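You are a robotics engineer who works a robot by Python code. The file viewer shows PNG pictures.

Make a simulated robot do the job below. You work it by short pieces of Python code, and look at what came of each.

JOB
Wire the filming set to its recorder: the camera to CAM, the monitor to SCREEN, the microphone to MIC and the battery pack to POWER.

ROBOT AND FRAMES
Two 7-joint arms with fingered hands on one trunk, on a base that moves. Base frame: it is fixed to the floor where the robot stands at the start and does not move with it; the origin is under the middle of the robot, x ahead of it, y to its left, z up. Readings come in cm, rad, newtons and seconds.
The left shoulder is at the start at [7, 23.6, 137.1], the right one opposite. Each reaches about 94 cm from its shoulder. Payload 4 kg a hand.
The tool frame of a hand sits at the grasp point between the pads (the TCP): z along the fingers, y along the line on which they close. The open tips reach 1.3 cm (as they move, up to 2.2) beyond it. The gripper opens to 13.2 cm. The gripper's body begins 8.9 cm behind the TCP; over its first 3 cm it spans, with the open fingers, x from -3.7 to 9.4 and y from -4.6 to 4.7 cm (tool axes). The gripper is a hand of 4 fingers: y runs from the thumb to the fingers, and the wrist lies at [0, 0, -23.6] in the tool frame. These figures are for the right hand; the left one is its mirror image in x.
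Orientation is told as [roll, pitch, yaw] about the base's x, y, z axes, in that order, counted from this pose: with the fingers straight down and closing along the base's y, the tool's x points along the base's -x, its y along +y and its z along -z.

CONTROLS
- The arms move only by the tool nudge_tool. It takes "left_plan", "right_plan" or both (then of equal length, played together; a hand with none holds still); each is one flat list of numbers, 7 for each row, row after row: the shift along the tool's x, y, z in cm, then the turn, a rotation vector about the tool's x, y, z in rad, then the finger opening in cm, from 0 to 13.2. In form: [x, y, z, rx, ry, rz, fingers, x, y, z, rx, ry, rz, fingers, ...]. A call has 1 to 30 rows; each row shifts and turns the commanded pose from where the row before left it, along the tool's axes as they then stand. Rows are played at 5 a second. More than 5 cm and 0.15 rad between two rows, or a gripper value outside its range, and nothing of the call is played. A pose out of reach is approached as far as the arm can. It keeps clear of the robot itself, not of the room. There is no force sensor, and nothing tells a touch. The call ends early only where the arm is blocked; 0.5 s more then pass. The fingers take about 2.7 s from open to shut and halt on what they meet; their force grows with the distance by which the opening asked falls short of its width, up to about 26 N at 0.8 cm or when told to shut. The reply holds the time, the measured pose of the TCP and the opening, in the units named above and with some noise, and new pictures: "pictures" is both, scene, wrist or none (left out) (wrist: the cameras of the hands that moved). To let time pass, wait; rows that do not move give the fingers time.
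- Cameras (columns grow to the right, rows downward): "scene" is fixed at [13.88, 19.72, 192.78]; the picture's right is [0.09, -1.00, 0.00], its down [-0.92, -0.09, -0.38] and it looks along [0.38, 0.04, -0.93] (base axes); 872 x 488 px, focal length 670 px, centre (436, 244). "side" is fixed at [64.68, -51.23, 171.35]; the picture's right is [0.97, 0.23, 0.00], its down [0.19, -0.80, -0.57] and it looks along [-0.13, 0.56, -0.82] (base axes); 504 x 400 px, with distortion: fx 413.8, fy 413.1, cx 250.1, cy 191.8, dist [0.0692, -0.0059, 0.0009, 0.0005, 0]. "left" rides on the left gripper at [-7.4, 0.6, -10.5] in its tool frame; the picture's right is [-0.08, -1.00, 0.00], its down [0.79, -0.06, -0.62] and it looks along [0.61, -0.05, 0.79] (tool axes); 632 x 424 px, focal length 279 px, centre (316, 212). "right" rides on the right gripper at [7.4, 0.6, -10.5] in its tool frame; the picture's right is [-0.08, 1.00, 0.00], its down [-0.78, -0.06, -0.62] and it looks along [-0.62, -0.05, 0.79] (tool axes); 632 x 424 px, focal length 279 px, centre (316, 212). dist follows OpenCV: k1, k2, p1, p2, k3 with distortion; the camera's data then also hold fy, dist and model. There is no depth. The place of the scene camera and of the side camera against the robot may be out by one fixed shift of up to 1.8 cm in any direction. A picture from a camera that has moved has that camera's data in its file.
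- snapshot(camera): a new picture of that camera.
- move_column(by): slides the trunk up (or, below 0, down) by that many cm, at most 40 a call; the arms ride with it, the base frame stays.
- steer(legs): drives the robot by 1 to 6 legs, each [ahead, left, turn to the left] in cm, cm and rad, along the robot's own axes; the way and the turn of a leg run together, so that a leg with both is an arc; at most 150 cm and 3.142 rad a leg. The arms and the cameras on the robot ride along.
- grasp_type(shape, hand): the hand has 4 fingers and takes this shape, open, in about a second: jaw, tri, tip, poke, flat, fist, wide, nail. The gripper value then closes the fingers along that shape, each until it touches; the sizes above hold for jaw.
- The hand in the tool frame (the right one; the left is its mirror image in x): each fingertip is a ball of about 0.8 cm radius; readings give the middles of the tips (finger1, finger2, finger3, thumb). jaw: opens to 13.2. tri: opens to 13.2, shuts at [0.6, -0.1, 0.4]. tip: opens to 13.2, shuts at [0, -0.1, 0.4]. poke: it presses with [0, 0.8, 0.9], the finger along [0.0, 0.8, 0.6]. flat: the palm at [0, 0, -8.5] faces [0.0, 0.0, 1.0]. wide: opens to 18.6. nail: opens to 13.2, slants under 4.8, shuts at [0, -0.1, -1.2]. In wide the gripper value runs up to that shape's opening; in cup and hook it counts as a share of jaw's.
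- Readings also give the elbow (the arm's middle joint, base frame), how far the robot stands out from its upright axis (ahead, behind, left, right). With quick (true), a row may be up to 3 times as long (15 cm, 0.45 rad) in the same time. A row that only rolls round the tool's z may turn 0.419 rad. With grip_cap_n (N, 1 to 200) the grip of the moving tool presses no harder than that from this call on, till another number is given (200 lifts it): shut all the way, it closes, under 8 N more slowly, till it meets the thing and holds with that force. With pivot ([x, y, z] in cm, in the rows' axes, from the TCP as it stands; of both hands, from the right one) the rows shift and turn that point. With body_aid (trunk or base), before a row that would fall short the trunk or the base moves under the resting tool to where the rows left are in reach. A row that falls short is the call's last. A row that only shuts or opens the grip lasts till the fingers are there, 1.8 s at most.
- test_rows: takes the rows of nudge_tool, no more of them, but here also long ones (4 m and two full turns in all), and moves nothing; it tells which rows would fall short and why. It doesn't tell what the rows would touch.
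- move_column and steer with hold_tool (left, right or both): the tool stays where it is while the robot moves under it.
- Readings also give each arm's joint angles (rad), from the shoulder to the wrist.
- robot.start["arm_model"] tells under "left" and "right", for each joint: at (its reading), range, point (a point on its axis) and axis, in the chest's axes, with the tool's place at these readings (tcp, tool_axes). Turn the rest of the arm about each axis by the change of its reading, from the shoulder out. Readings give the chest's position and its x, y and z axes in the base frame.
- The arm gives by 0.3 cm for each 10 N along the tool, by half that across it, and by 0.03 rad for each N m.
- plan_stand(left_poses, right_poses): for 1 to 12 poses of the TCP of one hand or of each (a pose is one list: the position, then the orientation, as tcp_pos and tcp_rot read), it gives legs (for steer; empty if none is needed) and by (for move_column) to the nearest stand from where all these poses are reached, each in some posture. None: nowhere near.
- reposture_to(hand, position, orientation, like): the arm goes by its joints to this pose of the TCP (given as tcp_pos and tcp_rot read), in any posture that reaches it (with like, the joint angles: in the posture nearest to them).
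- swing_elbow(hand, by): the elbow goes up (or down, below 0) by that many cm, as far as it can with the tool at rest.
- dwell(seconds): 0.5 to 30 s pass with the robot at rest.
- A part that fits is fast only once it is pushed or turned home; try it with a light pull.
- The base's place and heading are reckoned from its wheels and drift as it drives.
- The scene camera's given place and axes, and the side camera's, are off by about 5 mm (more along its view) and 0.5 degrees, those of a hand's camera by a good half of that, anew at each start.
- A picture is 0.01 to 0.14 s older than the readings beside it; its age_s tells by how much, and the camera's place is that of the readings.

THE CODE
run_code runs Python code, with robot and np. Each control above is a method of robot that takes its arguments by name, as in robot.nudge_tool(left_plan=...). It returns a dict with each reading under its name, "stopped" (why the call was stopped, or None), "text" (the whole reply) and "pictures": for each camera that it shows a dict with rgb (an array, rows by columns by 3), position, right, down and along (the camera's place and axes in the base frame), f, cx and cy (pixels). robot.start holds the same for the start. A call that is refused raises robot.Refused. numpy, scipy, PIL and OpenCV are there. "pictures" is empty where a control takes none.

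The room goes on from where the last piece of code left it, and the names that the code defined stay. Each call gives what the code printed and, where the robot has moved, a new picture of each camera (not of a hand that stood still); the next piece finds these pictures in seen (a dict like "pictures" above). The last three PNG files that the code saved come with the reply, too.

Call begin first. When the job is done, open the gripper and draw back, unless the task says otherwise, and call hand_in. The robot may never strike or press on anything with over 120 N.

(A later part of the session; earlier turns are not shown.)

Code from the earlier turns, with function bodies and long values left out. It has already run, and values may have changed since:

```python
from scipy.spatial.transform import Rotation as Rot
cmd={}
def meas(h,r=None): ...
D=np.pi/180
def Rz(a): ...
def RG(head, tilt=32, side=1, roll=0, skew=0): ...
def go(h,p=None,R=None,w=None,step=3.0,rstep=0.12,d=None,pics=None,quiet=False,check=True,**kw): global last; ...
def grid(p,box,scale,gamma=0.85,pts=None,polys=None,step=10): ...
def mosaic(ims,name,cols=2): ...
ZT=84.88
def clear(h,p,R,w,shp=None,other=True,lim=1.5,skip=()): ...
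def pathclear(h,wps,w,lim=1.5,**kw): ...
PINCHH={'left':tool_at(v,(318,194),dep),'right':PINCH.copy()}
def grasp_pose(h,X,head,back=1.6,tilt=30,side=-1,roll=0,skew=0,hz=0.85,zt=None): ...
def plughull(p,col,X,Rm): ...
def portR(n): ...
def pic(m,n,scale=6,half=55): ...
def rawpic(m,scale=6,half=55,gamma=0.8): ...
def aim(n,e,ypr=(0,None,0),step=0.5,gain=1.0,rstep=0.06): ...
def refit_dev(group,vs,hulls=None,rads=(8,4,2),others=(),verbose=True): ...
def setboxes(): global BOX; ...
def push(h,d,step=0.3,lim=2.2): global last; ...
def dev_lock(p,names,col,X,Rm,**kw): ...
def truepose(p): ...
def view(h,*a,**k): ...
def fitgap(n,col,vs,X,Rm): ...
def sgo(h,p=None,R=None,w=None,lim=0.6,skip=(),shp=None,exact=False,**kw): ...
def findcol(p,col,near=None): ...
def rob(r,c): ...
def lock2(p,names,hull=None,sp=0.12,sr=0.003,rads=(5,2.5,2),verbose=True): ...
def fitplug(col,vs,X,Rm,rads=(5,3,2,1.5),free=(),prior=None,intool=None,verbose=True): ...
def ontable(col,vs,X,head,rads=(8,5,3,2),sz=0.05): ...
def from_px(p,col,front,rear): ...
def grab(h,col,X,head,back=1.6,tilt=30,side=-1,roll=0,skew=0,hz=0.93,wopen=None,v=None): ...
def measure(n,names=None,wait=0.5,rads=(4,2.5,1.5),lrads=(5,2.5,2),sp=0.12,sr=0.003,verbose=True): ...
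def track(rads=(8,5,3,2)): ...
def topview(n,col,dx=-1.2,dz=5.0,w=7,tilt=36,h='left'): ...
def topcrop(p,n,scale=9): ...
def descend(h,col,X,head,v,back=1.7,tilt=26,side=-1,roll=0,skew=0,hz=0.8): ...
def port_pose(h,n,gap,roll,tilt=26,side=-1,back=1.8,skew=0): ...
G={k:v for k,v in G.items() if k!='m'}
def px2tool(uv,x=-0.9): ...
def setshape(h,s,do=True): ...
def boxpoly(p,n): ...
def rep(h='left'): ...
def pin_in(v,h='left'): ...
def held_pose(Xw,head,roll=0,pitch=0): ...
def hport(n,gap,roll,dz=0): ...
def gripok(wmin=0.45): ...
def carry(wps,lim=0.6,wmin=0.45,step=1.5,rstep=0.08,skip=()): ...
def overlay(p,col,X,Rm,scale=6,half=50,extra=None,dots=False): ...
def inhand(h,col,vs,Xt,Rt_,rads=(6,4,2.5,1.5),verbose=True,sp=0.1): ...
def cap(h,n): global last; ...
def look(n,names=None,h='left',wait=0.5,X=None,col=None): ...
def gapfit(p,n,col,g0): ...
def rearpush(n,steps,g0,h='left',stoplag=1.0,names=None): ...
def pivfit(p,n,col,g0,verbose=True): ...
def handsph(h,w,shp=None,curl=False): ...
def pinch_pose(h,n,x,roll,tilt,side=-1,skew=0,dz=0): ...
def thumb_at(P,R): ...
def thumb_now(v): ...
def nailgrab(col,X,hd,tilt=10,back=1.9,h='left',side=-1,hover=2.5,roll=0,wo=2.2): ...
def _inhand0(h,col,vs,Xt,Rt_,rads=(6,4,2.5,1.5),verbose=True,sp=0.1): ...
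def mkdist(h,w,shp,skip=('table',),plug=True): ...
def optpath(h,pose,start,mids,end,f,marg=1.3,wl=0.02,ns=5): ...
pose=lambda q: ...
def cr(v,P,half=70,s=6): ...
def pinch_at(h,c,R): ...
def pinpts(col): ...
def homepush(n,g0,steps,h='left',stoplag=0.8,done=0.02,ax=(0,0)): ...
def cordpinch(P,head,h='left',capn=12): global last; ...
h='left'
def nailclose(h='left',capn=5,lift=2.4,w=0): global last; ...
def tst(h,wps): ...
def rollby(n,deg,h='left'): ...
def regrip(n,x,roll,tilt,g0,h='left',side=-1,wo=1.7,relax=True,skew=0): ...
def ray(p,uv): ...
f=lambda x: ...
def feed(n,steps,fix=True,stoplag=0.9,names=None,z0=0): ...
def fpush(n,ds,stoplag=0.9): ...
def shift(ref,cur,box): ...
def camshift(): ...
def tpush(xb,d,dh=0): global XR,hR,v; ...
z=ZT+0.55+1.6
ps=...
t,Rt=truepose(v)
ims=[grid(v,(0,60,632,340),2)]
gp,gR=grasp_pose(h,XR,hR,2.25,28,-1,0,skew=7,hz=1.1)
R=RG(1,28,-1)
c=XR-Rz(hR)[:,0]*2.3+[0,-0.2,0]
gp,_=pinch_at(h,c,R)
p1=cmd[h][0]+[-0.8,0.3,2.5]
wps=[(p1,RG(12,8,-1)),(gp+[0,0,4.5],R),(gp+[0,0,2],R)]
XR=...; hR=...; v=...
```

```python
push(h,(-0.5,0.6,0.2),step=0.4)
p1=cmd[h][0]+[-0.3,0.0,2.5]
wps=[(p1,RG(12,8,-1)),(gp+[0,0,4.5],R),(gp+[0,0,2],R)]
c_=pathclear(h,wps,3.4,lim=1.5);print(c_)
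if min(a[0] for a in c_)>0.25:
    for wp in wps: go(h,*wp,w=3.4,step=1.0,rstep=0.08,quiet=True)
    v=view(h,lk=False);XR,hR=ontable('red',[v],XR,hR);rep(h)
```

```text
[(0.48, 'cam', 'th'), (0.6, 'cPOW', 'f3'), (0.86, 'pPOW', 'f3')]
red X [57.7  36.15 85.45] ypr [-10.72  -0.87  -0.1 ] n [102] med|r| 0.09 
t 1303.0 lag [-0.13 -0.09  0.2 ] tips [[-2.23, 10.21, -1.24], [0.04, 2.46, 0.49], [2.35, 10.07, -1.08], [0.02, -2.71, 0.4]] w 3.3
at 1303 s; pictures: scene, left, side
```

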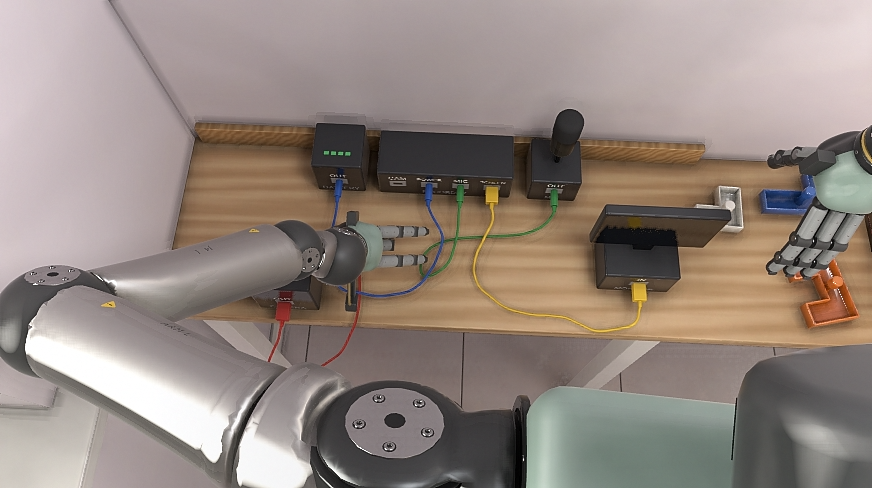

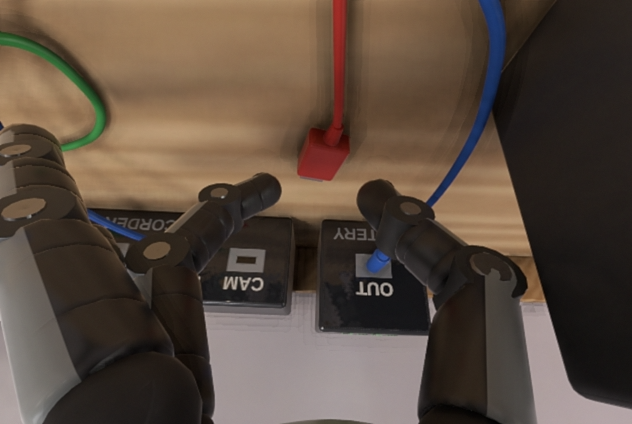

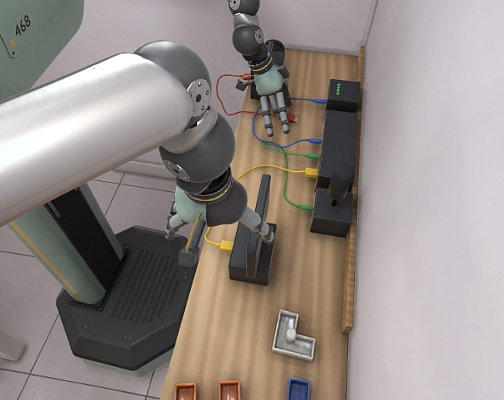

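```python
t,Rt=truepose(v);tg=XR+Rz(hR)@[-2.35,-0.1,0];tg[2]=ZT+1.2
push(h,tg-(t+Rt@PINCHH[h]),step=0.6)
def pe():
    global XR,hR,v
    v=view(h,lk=False);t,Rt=truepose(v);XR,hR=ontable('red',[v],XR,hR,rads=(7,4,2.5,2));e=Rz(hR).T@(t+Rt@PINCHH[h]-XR);print('pinch in plug',e,'lag',meas(h)[0]-cmd[h][0]);return e
e=pe();ims=[grid(v,(230,120,410,260),3)]
for k in range(4):
    push(h,(0,-0.35,0));e=pe();ims.append(grid(v,(230,120,410,260),3))
    if hR>2: break
mosaic(ims,'a.png',cols=3)
```

```text
red X [57.55 36.05 85.43] ypr [-10.36  -0.3   -0.3 ] n [100] med|r| 0.11 
pinch in plug [-2.2  -0.06  0.55] lag [-0.16 -0.06  0.23]
red X [57.72 36.07 85.52] ypr [-11.05  -0.53  -0.09] n [98] med|r| 0.16 
pinch in plug [-2.23 -0.43  0.63] lag [-0.16 -0.23  0.13]
red X [57.42 35.95 85.4 ] ypr [-11.42  -0.27  -0.29] n [82] med|r| 0.12 
pinch in plug [-2.09 -0.63  0.53] lag [-0.05 -0.21  0.08]
red X [57.66 35.63 85.51] ypr [-13.67  -0.53   0.07] n [86] med|r| 0.17 
pinch in plug [-2.2  -0.65  0.62] lag [-0.14  0.01  0.04]
no edges
pinch in plug [-1.95 -2.67  0.55] lag [-0.05 -0.08  0.04]
at 1310 s; pictures: scene, left, side, a.png
```

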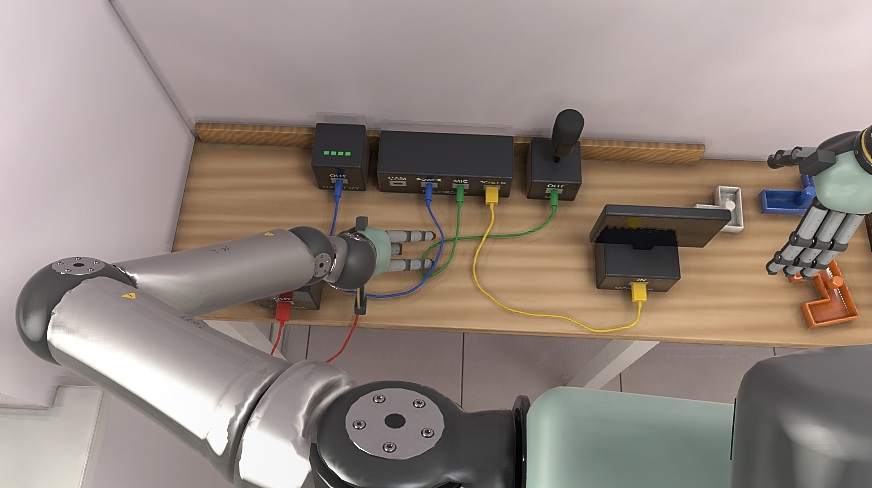

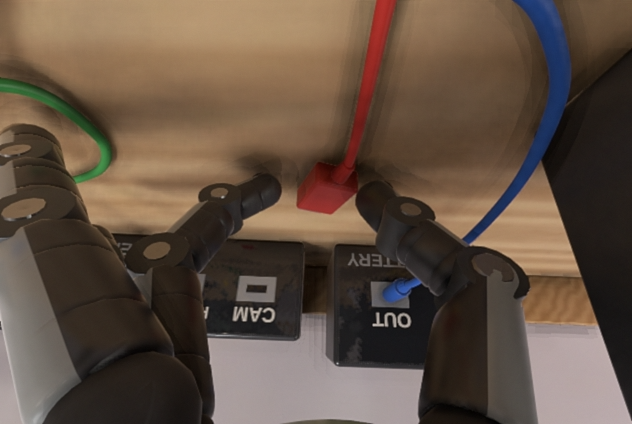

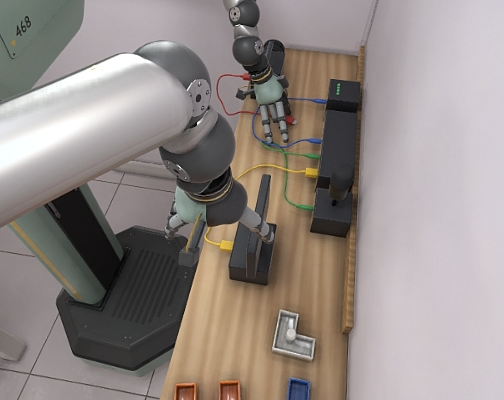

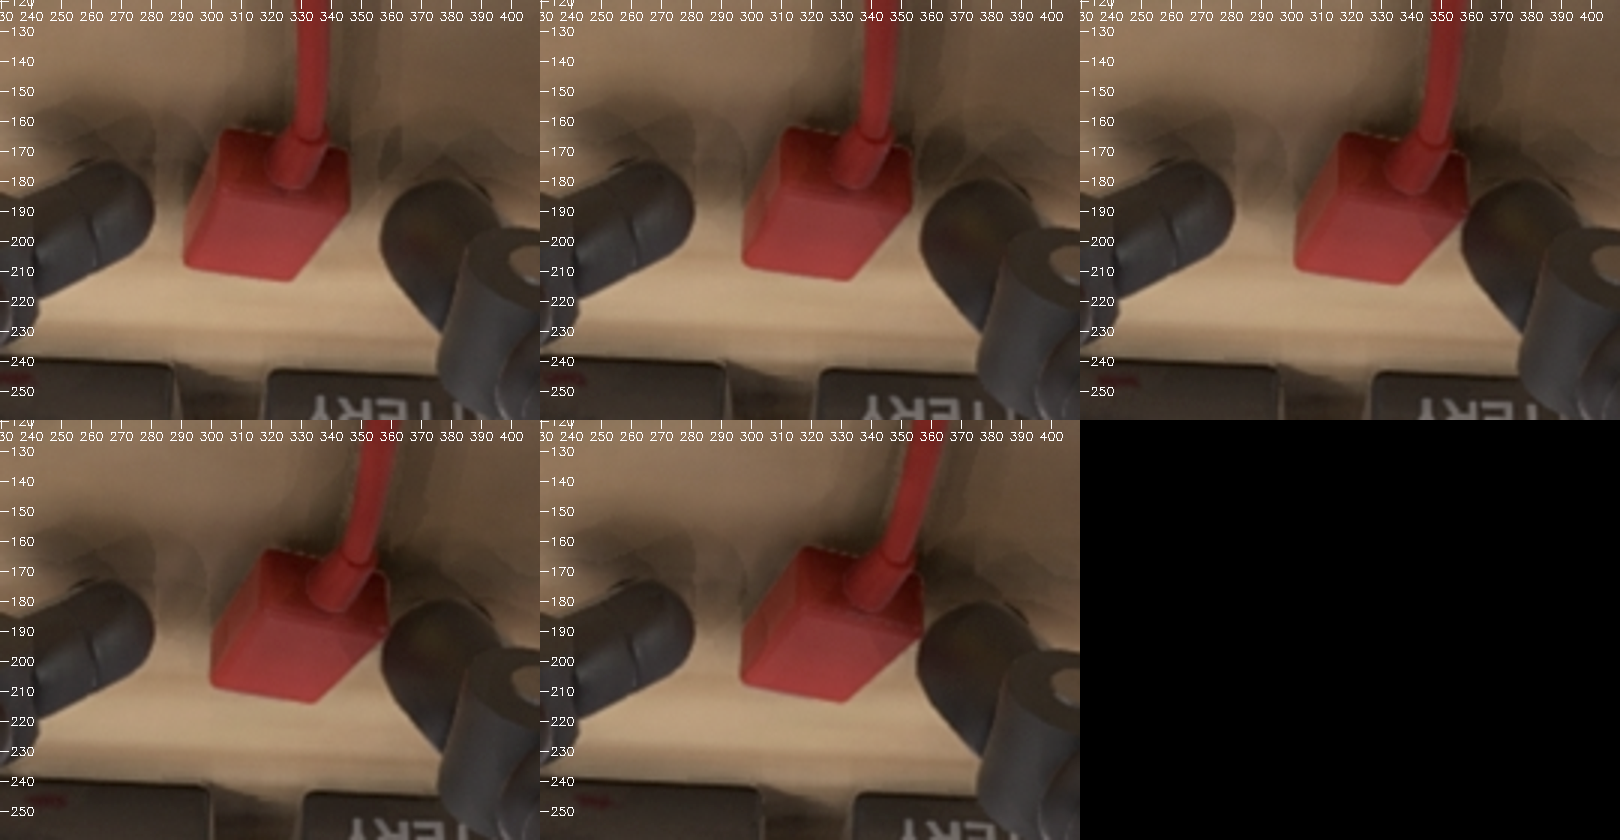

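```python
push(h,(0,0.5,0));push(h,(0.5,0,2.2),step=0.6)
v=view(h,lk=False,wait=1.5)
XR,hR=ontable('red',[v],np.array([57.5,35.3,85.45]),-17,rads=(9,5,3,2));ims=[overlay(v,'red',XR,Rz(hR),scale=5,half=60)]
res=[]
for tilt in (0,6,12,18):
  for sk in (7,10,13):
    for back in (2.1,):
        gp,gR=grasp_pose(h,XR,hR,back,tilt,-1,0,skew=sk,hz=1.05);a1=clear(h,gp,gR,3.0,lim=2,skip=('table',))
        pp,RR=pinch_pose(h,'CAM',-back,0,tilt,skew=sk,dz=0.5);a2=clear(h,pp,RR,1.9,shp='curl',lim=1.0)
        print(tilt,sk,back,a1[:3],'|',a2[:4])
mosaic(ims,'a.png',cols=1)
```

```text
red X [57.51 35.   85.42] ypr [-16.55  -0.37   0.11] n [108] med|r| 0.11 
0 7 2.1 [(0.87, 'cbat', 'th')] | [(-0.14, 'rec', 'f3'), (0.68, 'rec', 'th'), (0.74, 'cPOW', 'f1'), (0.85, 'bat', 'th')]
0 10 2.1 [(0.76, 'cbat', 'th')] | [(0.25, 'rec', 'f3'), (0.5, 'rec', 'th'), (0.56, 'cPOW', 'f1'), (0.72, 'bat', 'th')]
0 13 2.1 [(0.69, 'cbat', 'th'), (1.72, 'cam', 'cam')] | [(0.32, 'rec', 'th'), (0.36, 'cPOW', 'f1'), (0.61, 'rec', 'f3'), (0.63, 'bat', 'th')]
6 7 2.1 [(1.12, 'cbat', 'th'), (1.56, 'cam', 'cam'), (1.83, 'cam', 'palm')] | [(-0.11, 'rec', 'f3'), (0.73, 'cPOW', 'f1'), (0.98, 'rec', 'th')]
6 10 2.1 [(0.96, 'cbat', 'th'), (1.14, 'cam', 'cam'), (1.85, 'cam', 'palm')] | [(0.31, 'rec', 'f3'), (0.55, 'cPOW', 'f1'), (0.81, 'rec', 'th'), (0.99, 'bat', 'th')]
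6 13 2.1 [(0.74, 'cam', 'cam'), (0.82, 'cbat', 'th'), (1.9, 'cam', 'palm')] | [(0.35, 'cPOW', 'f1'), (0.63, 'rec', 'th'), (0.73, 'rec', 'f3'), (0.83, 'bat', 'th')]
12 7 2.1 [(0.88, 'cam', 'palm'), (0.91, 'cam', 'cam'), (1.4, 'cbat', 'th')] | [(-0.07, 'rec', 'f3'), (0.67, 'cPOW', 'f1')]
12 10 2.1 [(0.42, 'cam', 'cam'), (0.83, 'cam', 'palm'), (1.21, 'cbat', 'th')] | [(0.35, 'rec', 'f3'), (0.49, 'cPOW', 'f1'), (0.94, 'rec', 'th')]
12 13 2.1 [(-0.06, 'cam', 'cam'), (0.81, 'cam', 'palm'), (1.02, 'cbat', 'th')] | [(0.29, 'cPOW', 'f1'), (0.77, 'rec', 'f3'), (0.86, 'rec', 'th')]
18 7 2.1 [(0.16, 'cam', 'palm'), (0.49, 'cam', 'cam'), (1.68, 'cbat', 'th')] | [(-0.01, 'rec', 'f3'), (0.65, 'cPOW', 'f1')]
18 10 2.1 [(-0.05, 'cam', 'cam'), (-0.01, 'cam', 'palm'), (1.47, 'cbat', 'th')] | [(0.41, 'rec', 'f3'), (0.47, 'cPOW', 'f1'), (0.95, 'rec', 'th')]
18 13 2.1 [(-0.58, 'cam', 'cam'), (-0.15, 'cam', 'palm'), (1.26, 'cbat', 'th')] | [(0.27, 'cPOW', 'f1'), (0.83, 'rec', 'f3'), (0.86, 'rec', 'th')]
at 1313 s; pictures: scene, left, side, a.png
```

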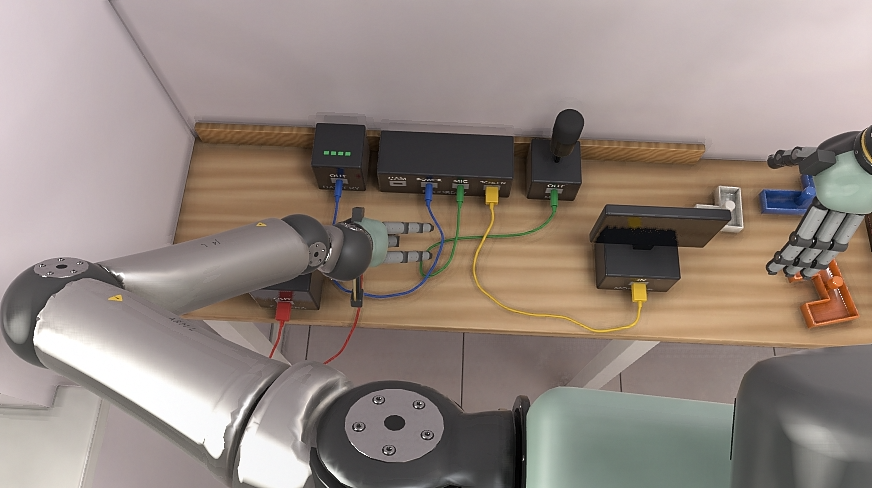

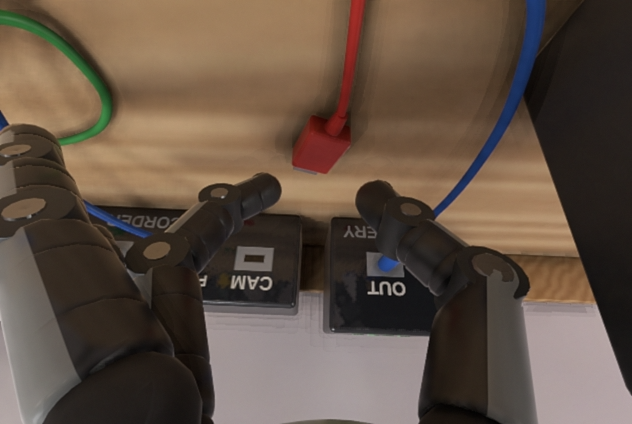

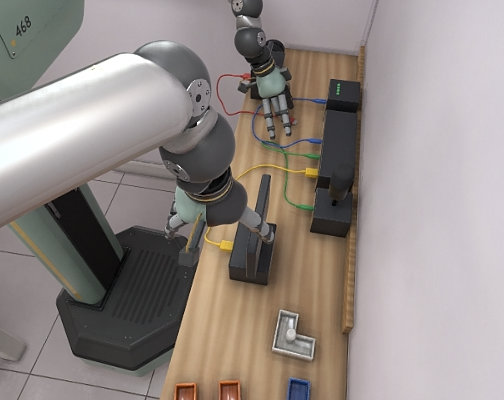

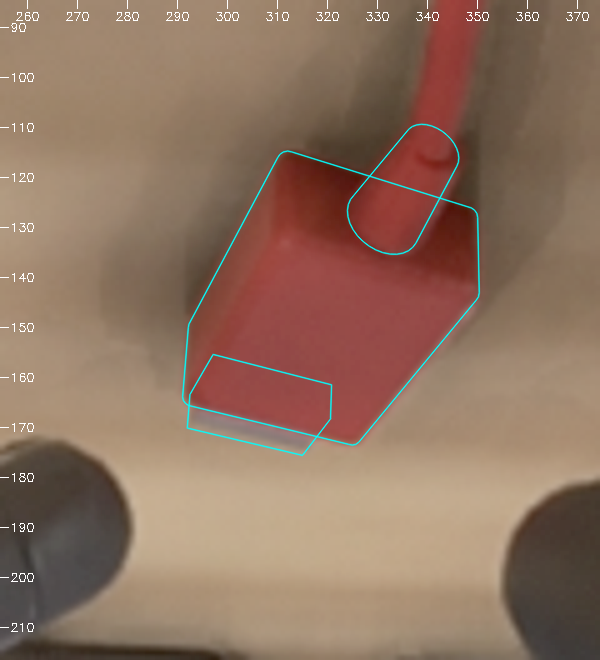

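```python
gp,gR=grasp_pose(h,XR,hR,2.15,6,-1,0,skew=13,hz=1.05)
wps=[(gp+[0,-0.3,4.5],RG(-4,8,-1)),(gp+[0,0,4.0],gR),(gp+[0,0,2],gR)]
c_=pathclear(h,wps,3.1,lim=1.5);print(c_)
if tst(h,wps) and min([a[0] for a in c_]+[9])>0.25:
    for wp in wps: go(h,*wp,w=3.1,step=1.0,rstep=0.08,quiet=True)
    e=pe();t,Rt=truepose(v);tg=XR+Rz(hR)@[-2.15,0,0];tg[2]=ZT+1.2
    push(h,tg-(t+Rt@PINCHH[h]),step=0.6);e=pe();l0=(meas(h)[0]-cmd[h][0])[2];rep(h)
    for k in range(3):
        push(h,Rz(hR)@[(-2.15-e[0])*.7,-e[1]*.7,-0.13]);e=pe()
        if e[2]<0.42 or (meas(h)[0]-cmd[h][0])[2]-min(l0,0.15)>0.15: break
    rep(h);mosaic([grid(v,(230,110,410,290),4)],'a.png',cols=1)
```

```text
[]
3 every row is in reach
red X [57.54 35.08 85.48] ypr [-16.41   0.36   0.89] n [121] med|r| 0.25 
pinch in plug [-2.09 -0.09  2.61] lag [-0.04 -0.11  0.15]
red X [57.43 35.03 85.5 ] ypr [-16.54   0.35   0.79] n [123] med|r| 0.23 
pinch in plug [-2.16 -0.02  0.55] lag [-0.16  0.02  0.1 ]
t 1318.8 lag [-0.16  0.02  0.1 ] tips [[-2.33, 10.07, -1.08], [-0.04, 2.36, 0.49], [2.31, 10.32, -1.18], [0.06, -2.48, 0.38]] w 3.0
red X [57.36 35.12 85.45] ypr [-16.5    0.69   0.6 ] n [127] med|r| 0.21 
pinch in plug [-2.1  -0.04  0.4 ] lag [-0.02 -0.17  0.15]
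t 1319.9 lag [-0.02 -0.17  0.15] tips [[-2.33, 10.07, -1.08], [-0.04, 2.36, 0.49], [2.31, 10.32, -1.18], [0.06, -2.48, 0.38]] w 3.0
at 1320 s; pictures: scene, left, side, a.png
```

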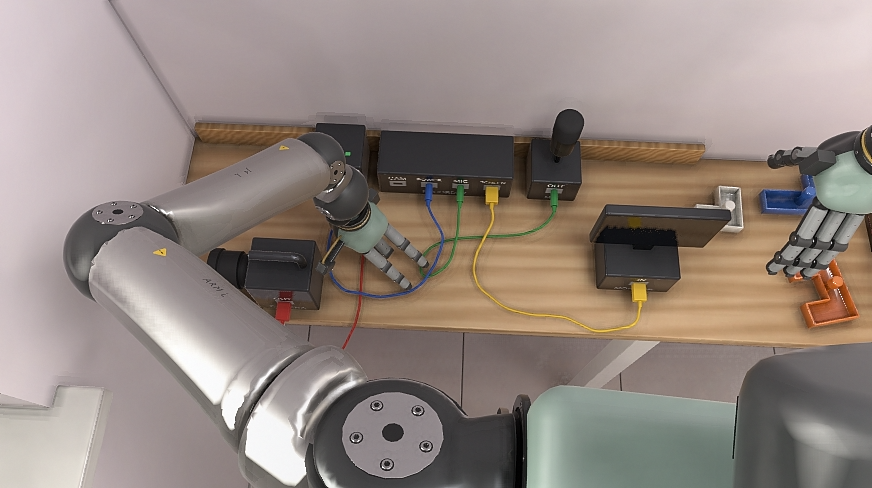

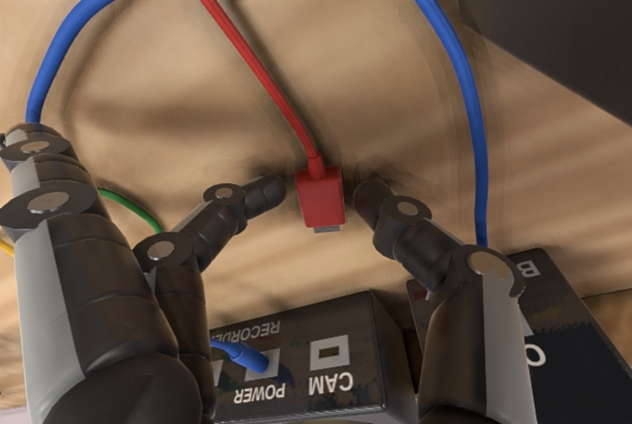

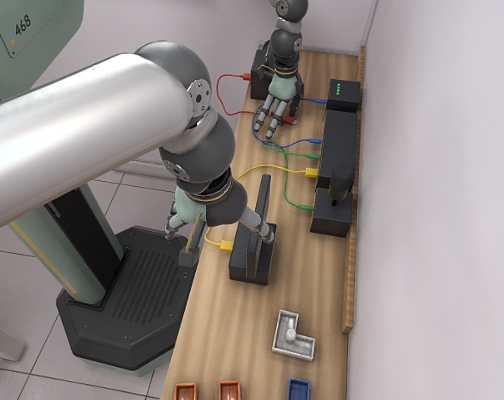

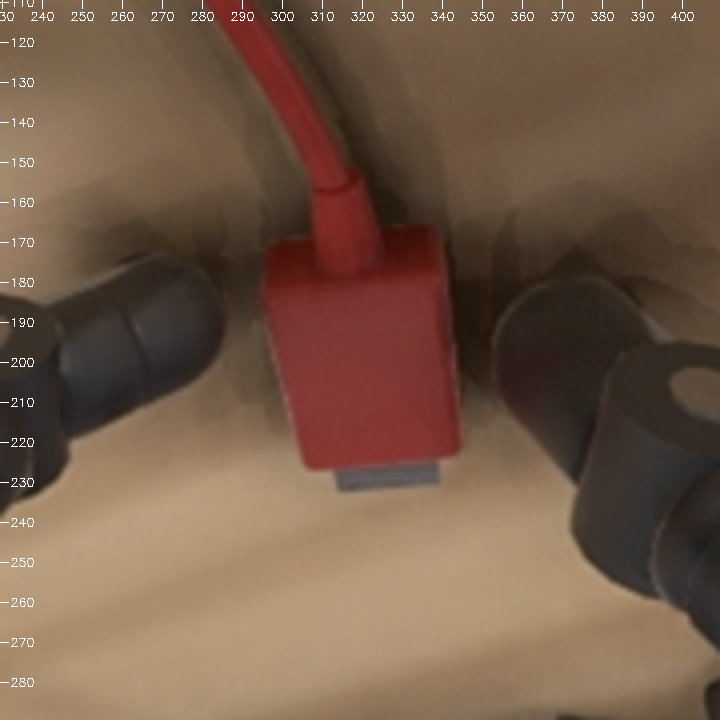

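```python
push(h,(0,0,-0.06));e=pe();t,Rt=truepose(v)
G.update(h=h,col='red',X=Rt.T@(XR-t),R=Rt.T@Rz(hR),back=2.1,ref=None)
ims=nailclose(capn=14,w=0.9)
print('in-hand ypr',np.round(Rot.from_matrix(RG(0,6,-1)@G['R']).as_euler('ZYX')/D,1))
mosaic(ims,'a.png',cols=3)
```

```text
red X [57.36 35.12 85.46] ypr [-16.53   0.53   0.54] n [126] med|r| 0.21 
pinch in plug [-2.09 -0.03  0.37] lag [-0.02 -0.15  0.18]
t 1323.3 lag [-0.04 -0.02  0.16] tips [[-2.29, 7.95, 0.24], [-0.01, 1.64, 0.4], [2.4, 8.74, -0.04], [-0.02, -1.8, 0.29]] w 1.92
tip [57.91 34.73 85.62] ypr [-21.47   1.96   0.09] pinch in plug [-2.02 -0.04  0.22] n [106]
t 1325.0 lag [-0.15  0.05  0.23] tips [[-2.31, 7.84, 0.48], [-0.01, 1.64, 0.4], [2.4, 8.74, -0.04], [-0.02, -1.8, 0.29]] w 1.91
tip [58.2  34.54 87.94] ypr [-21.57   0.43  -0.27] pinch in plug [-2.2  -0.02  0.43] n [106]
t 1327.0 lag [-0.15  0.04  0.22] tips [[-2.31, 7.84, 0.48], [-0.01, 1.64, 0.4], [2.4, 8.74, -0.04], [-0.02, -1.8, 0.29]] w 1.91
tip [58.2  34.54 87.93] ypr [-21.61   0.54  -0.37] pinch in plug [-2.2  -0.02  0.42] n [105]
in-hand ypr [ 8.1  0.7 -0.3]
at 1327 s; pictures: scene, left, side, a.png
```

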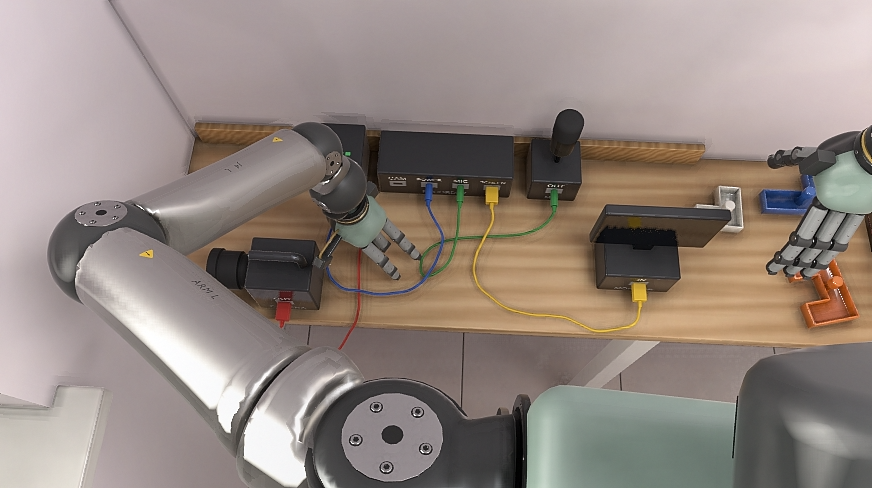

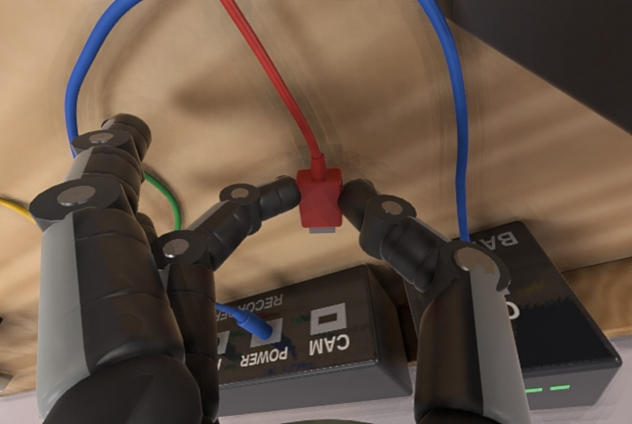

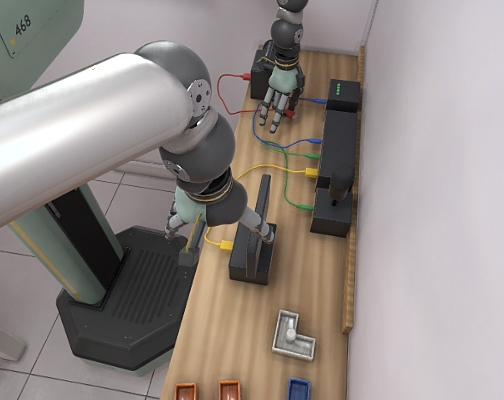

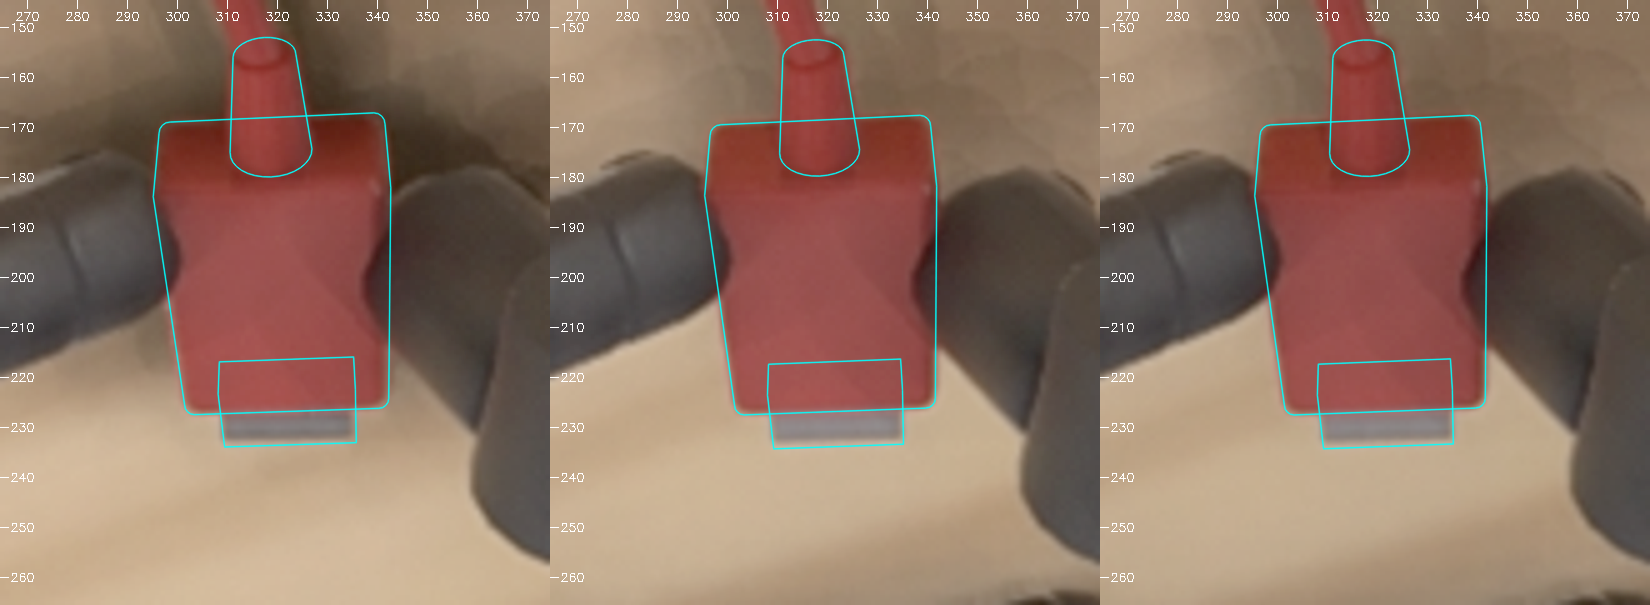

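```python
G['X']=PINCHH[h]-G['R']@np.array([-2.16,-0.02,0.38])
G['ref']=(G['X'].copy(),G['R'].copy());G['sig']=(0.6,0.02);G['names']=['CAM','POW','bat']
wps=[held_pose((58.5,34,91),-15),hport('CAM',3.2,0,dz=2.5),hport('CAM',2.0,0,dz=1.2)]
print(pathclear(h,wps,1.9,lim=1.3,shp='curl'))
for gap in (1.2,0.85,0.4,0): print(gap,clear(h,*hport('CAM',gap,0),1.9,shp='curl',lim=1.0))
ps=carry(wps,wmin=1.4,lim=0.4,step=0.8,rstep=0.06)
m=measure('CAM');mosaic([pic(m,'CAM',scale=7,half=60)],'a.png',cols=1)
```

```text
[(1.2, 'cPOW', 'f1')]
1.2 [(0.67, 'cPOW', 'f1'), (0.99, 'pPOW', 'f2')]
0.85 [(0.64, 'cPOW', 'f1'), (0.95, 'pPOW', 'f2'), (0.95, 'rec', 'f3')]
0.4 [(0.5, 'rec', 'f3'), (0.64, 'cPOW', 'f1'), (0.94, 'pPOW', 'f2')]
0 [(0.1, 'rec', 'f3'), (0.64, 'cPOW', 'f1'), (0.94, 'pPOW', 'f2')]
tip [59.37 33.64 91.21] ypr [-15.24  -0.11   1.01] d [ 0.01  0.   -0.02] n [110]
   w 1.91 t 1328.3
tip [63.51 31.11 91.64] ypr [ 1.34  0.27 -0.88] d [-0.01 -0.04  0.  ] n [109]
   w 1.91 t 1330.1
tip [64.72 31.14 90.19] ypr [1.32 0.65 1.38] d [-0.03 -0.05  0.02] n [105]
   w 1.88 t 1331.1
  lock {'CAM': 23, 'POW': 13, 'bat': 40} dv [-0.15 -0.01  0.02] [-0.19  0.09  0.21] med 0.07
t 1331.6 tip [-1.41 -0.26  1.32] front [-2.26 -0.25  1.34] ypr [-1.2  0.7  1. ] pinch in plug [-2.14  0.03  0.35] n 101 w 1.88 lag [-0.22 -0.05  0.03]
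at 1332 s; pictures: scene, left, side, a.png
```

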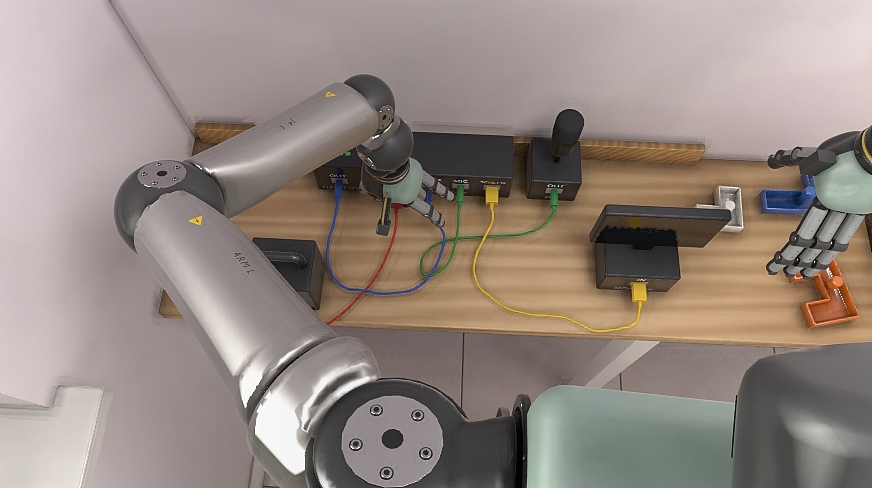

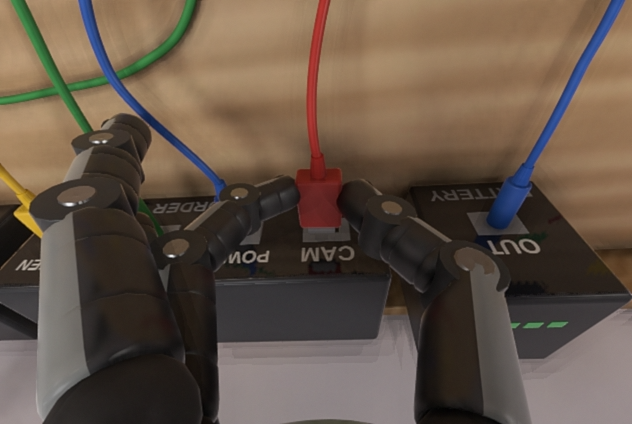

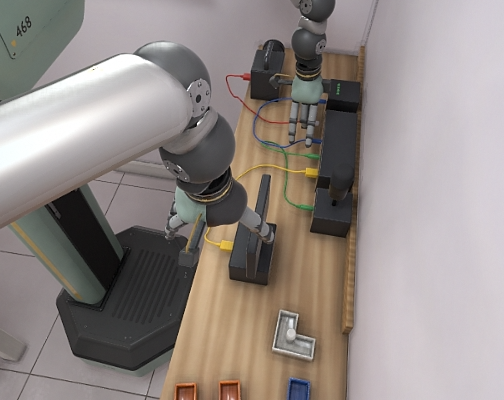

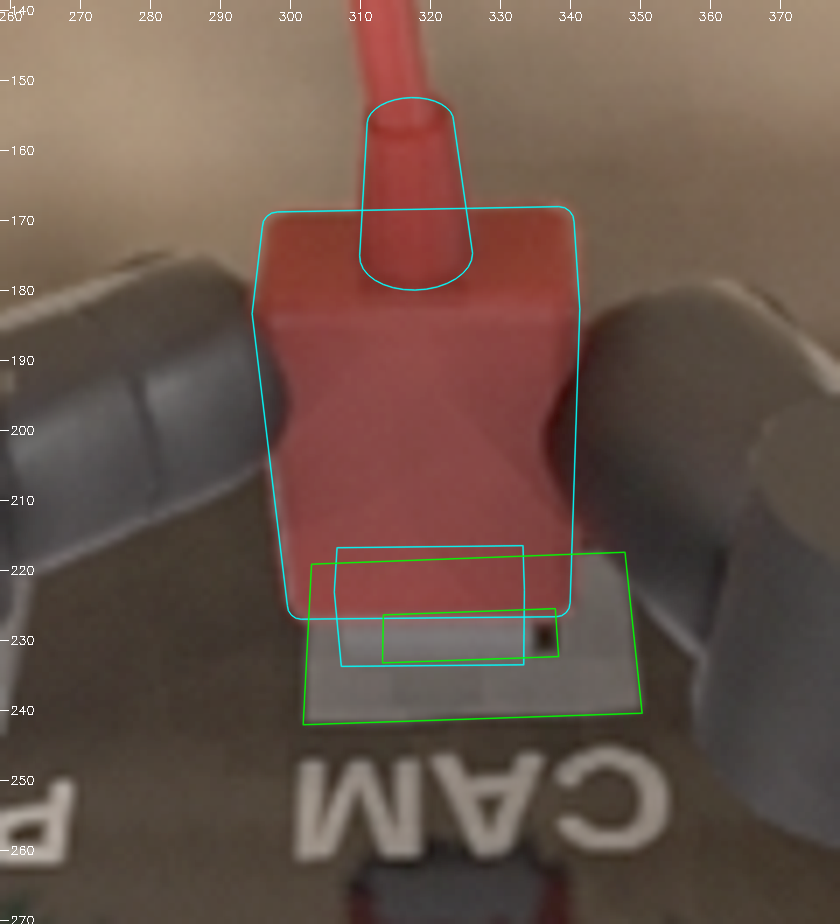

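```python
aim('CAM',(-0.9,0,0.06),ypr=(0,-0.5,0));m=measure('CAM');rep(h)
aim('CAM',(-0.35,0,0.05),ypr=(0,-0.5,0));m=measure('CAM');rep(h);ims=[pic(m,'CAM',scale=6,half=60),rawpic(m,scale=6,half=60)]
mosaic(ims,'a.png')
```

```text
lock {'CAM': 24, 'POW': 9, 'bat': 38} dv [-0.01 -0.16  0.1 ] [-0.17  0.03  0.22] med 0.09
t 1333.1 tip [-0.86  0.15  0.08] front [-1.71  0.13  0.07] ypr [ 1.3 -0.8  1.1] pinch in plug [-2.15 -0.01  0.37] n 97 w 1.88 lag [-0.04  0.    0.16]
t 1333.1 lag [-0.04  0.    0.16] tips [[-2.31, 7.84, 0.48], [0.01, 1.62, 0.5], [2.4, 8.74, -0.04], [0.0, -1.7, 0.29]] w 1.88
  lock {'CAM': 17, 'POW': 6, 'bat': 44} dv [-0.03 -0.09 -0.04] [-0.14  0.07  0.22] med 0.05
t 1334.4 tip [-0.39 -0.03  0.09] front [-1.24 -0.02  0.08] ypr [-0.4 -1.2 -0.2] pinch in plug [-2.12 -0.    0.37] n 101 w 1.88 lag [-0.03 -0.04  0.06]
t 1334.4 lag [-0.02 -0.04  0.06] tips [[-2.31, 7.84, 0.48], [0.01, 1.62, 0.5], [2.4, 8.74, -0.04], [0.0, -1.7, 0.29]] w 1.88
at 1334 s; pictures: scene, left, side, a.png
```

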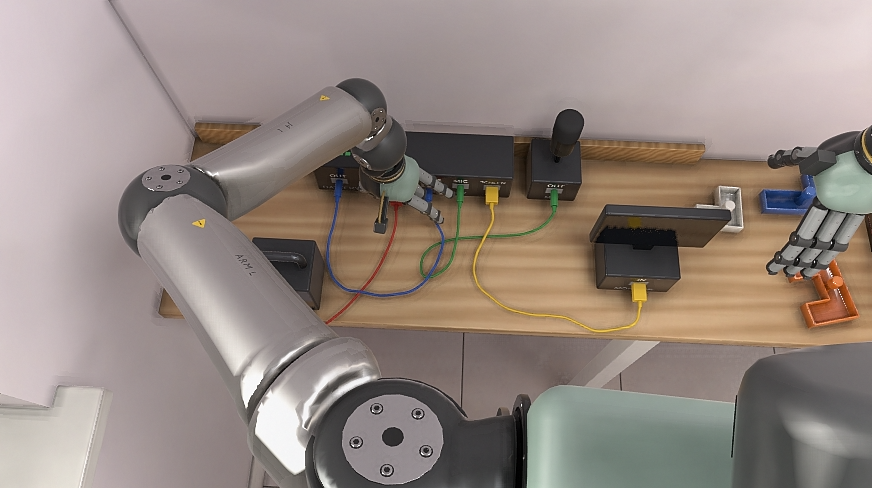

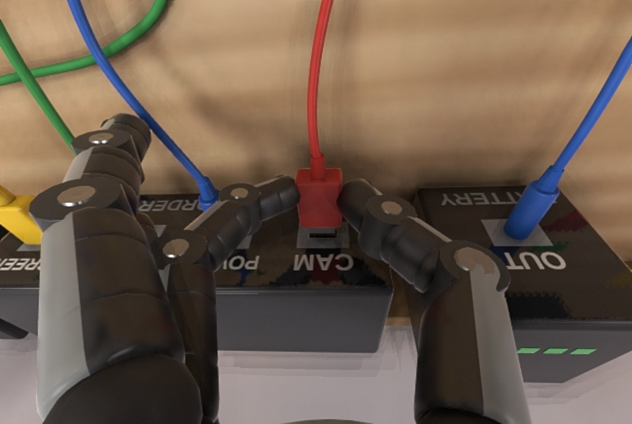

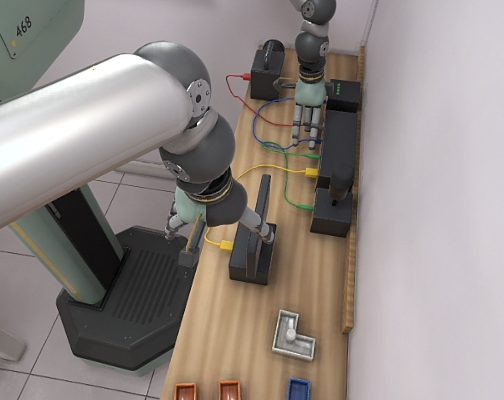

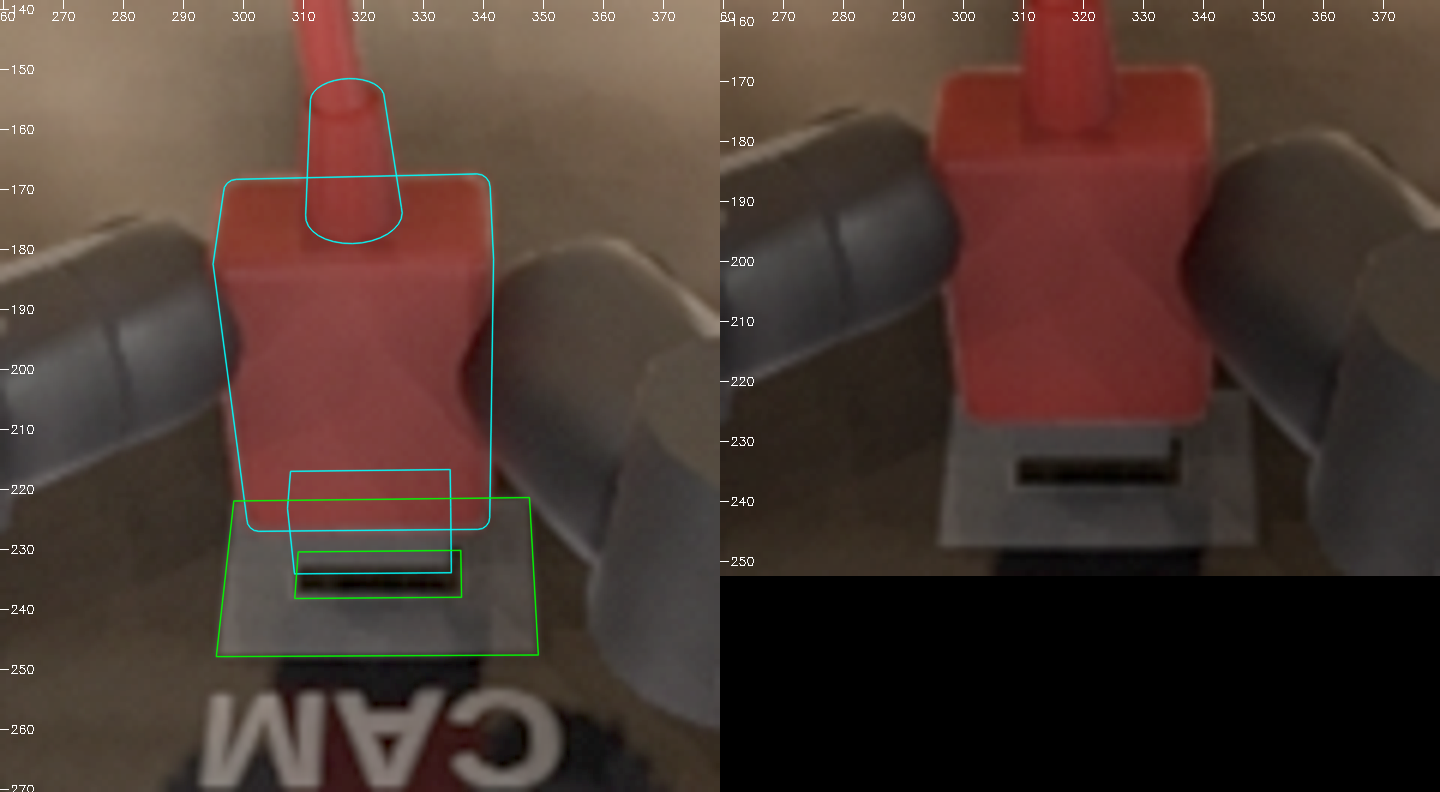

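```python
ims=feed('CAM',[0.2,0.2,0.2,0.2],stoplag=0.45,z0=0.05);rep(h)
mosaic(ims,'a.png')
```

```text
t 1335.4 tip [-0.18 -0.03  0.13] front [-1.03 -0.02  0.11] ypr [-0.6 -1.5 -0.5] pinch [-3.16 -0.    0.42] w 1.88 lag [-0.15 -0.1   0.1 ] dv [-0.14  0.03  0.03]
t 1336.5 tip [-0.08 -0.06  0.1 ] front [-0.93 -0.05  0.08] ypr [-0.4 -1.2 -0. ] pinch [-3.04 -0.04  0.41] w 1.88 lag [-0.22 -0.08  0.13] dv [-0.01 -0.03  0.01]
t 1337.7 tip [ 0.03 -0.04  0.1 ] front [-0.82 -0.03  0.06] ypr [-0.7 -2.9 -0.2] pinch [-2.91  0.    0.31] w 1.87 lag [-0.21  0.02  0.17] dv [-0.08  0.05  0.06]
t 1338.6 tip [ 0.08 -0.03  0.09] front [-0.77 -0.01  0.05] ypr [-1.1 -3.  -0.2] pinch [-2.85  0.04  0.29] w 1.87 lag [-0.4  -0.04  0.11] dv [-0.04 -0.09  0.01]
t 1338.6 lag [-0.4  -0.06  0.11] tips [[-2.31, 7.84, 0.48], [0.01, 1.62, 0.5], [2.4, 8.74, -0.04], [0.0, -1.7, 0.29]] w 1.87
at 1339 s; pictures: scene, left, side, a.png
```

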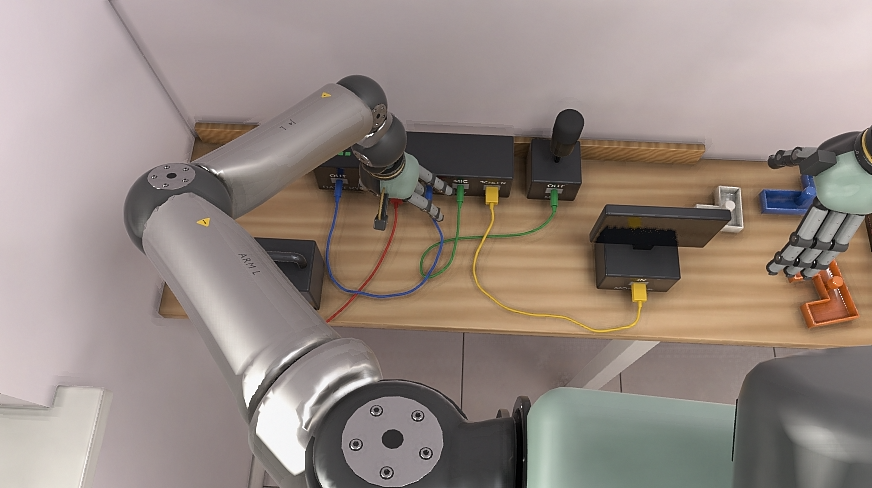

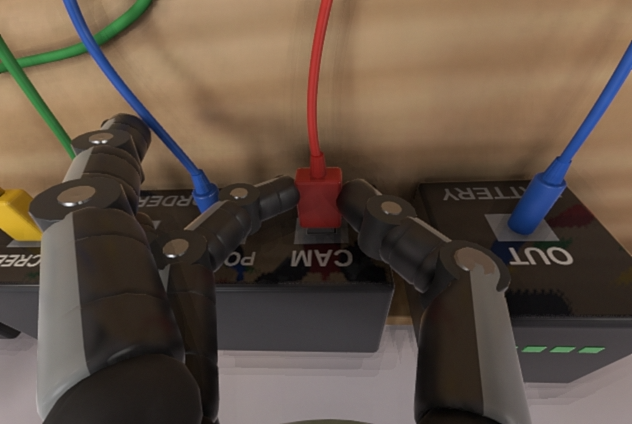

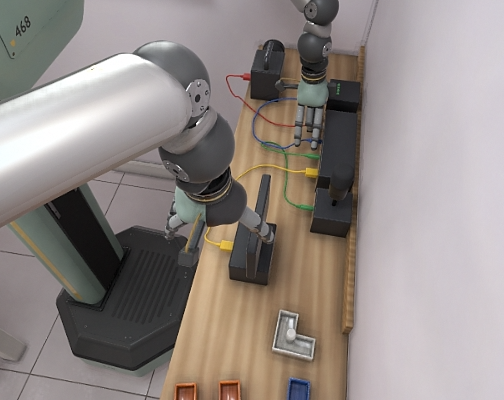

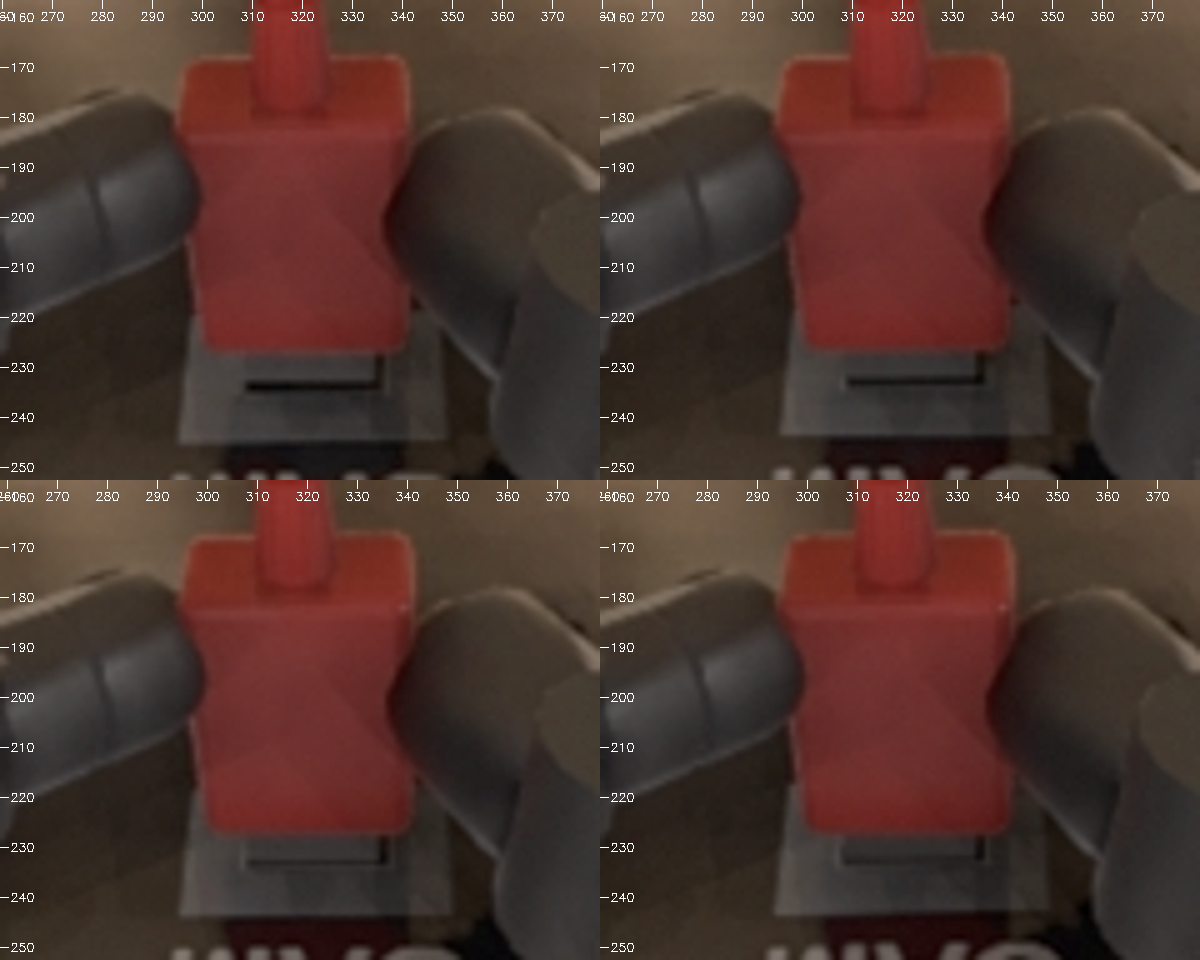

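```python
ims=fpush('CAM',[(0.12,0.05,0.06),(0.2,0,0),(0.2,0,0)],stoplag=0.7);rep(h)
mosaic(ims,'a.png',cols=3)
```

```text
t 1339.5 tip [ 0.18 -0.02  0.11] front [-0.67 -0.    0.08] ypr [-1.4 -2.  -0.5] pinch [-2.73  0.07  0.37] w 1.87 lag [-0.36 -0.17  0.18] dv [-0.07 -0.04 -0.02]
t 1340.6 tip [ 0.24 -0.01  0.11] front [-0.61  0.01  0.07] ypr [-1.8 -3.2 -0. ] pinch [-2.65  0.1   0.32] w 1.88 lag [-0.49 -0.02  0.21] dv [-0.01 -0.12 -0.02]
t 1341.5 tip [ 0.31 -0.02  0.09] front [-0.54  0.01  0.03] ypr [-2.  -3.9 -0.3] pinch [-2.56  0.11  0.26] w 1.86 lag [-0.61  0.03  0.12] dv [-0.1  -0.07  0.06]
t 1341.5 lag [-0.61 -0.    0.12] tips [[-2.31, 7.84, 0.48], [0.01, 1.62, 0.5], [2.4, 8.74, -0.04], [0.01, -1.68, 0.21]] w 1.86
at 1342 s; pictures: scene, side, a.png
```

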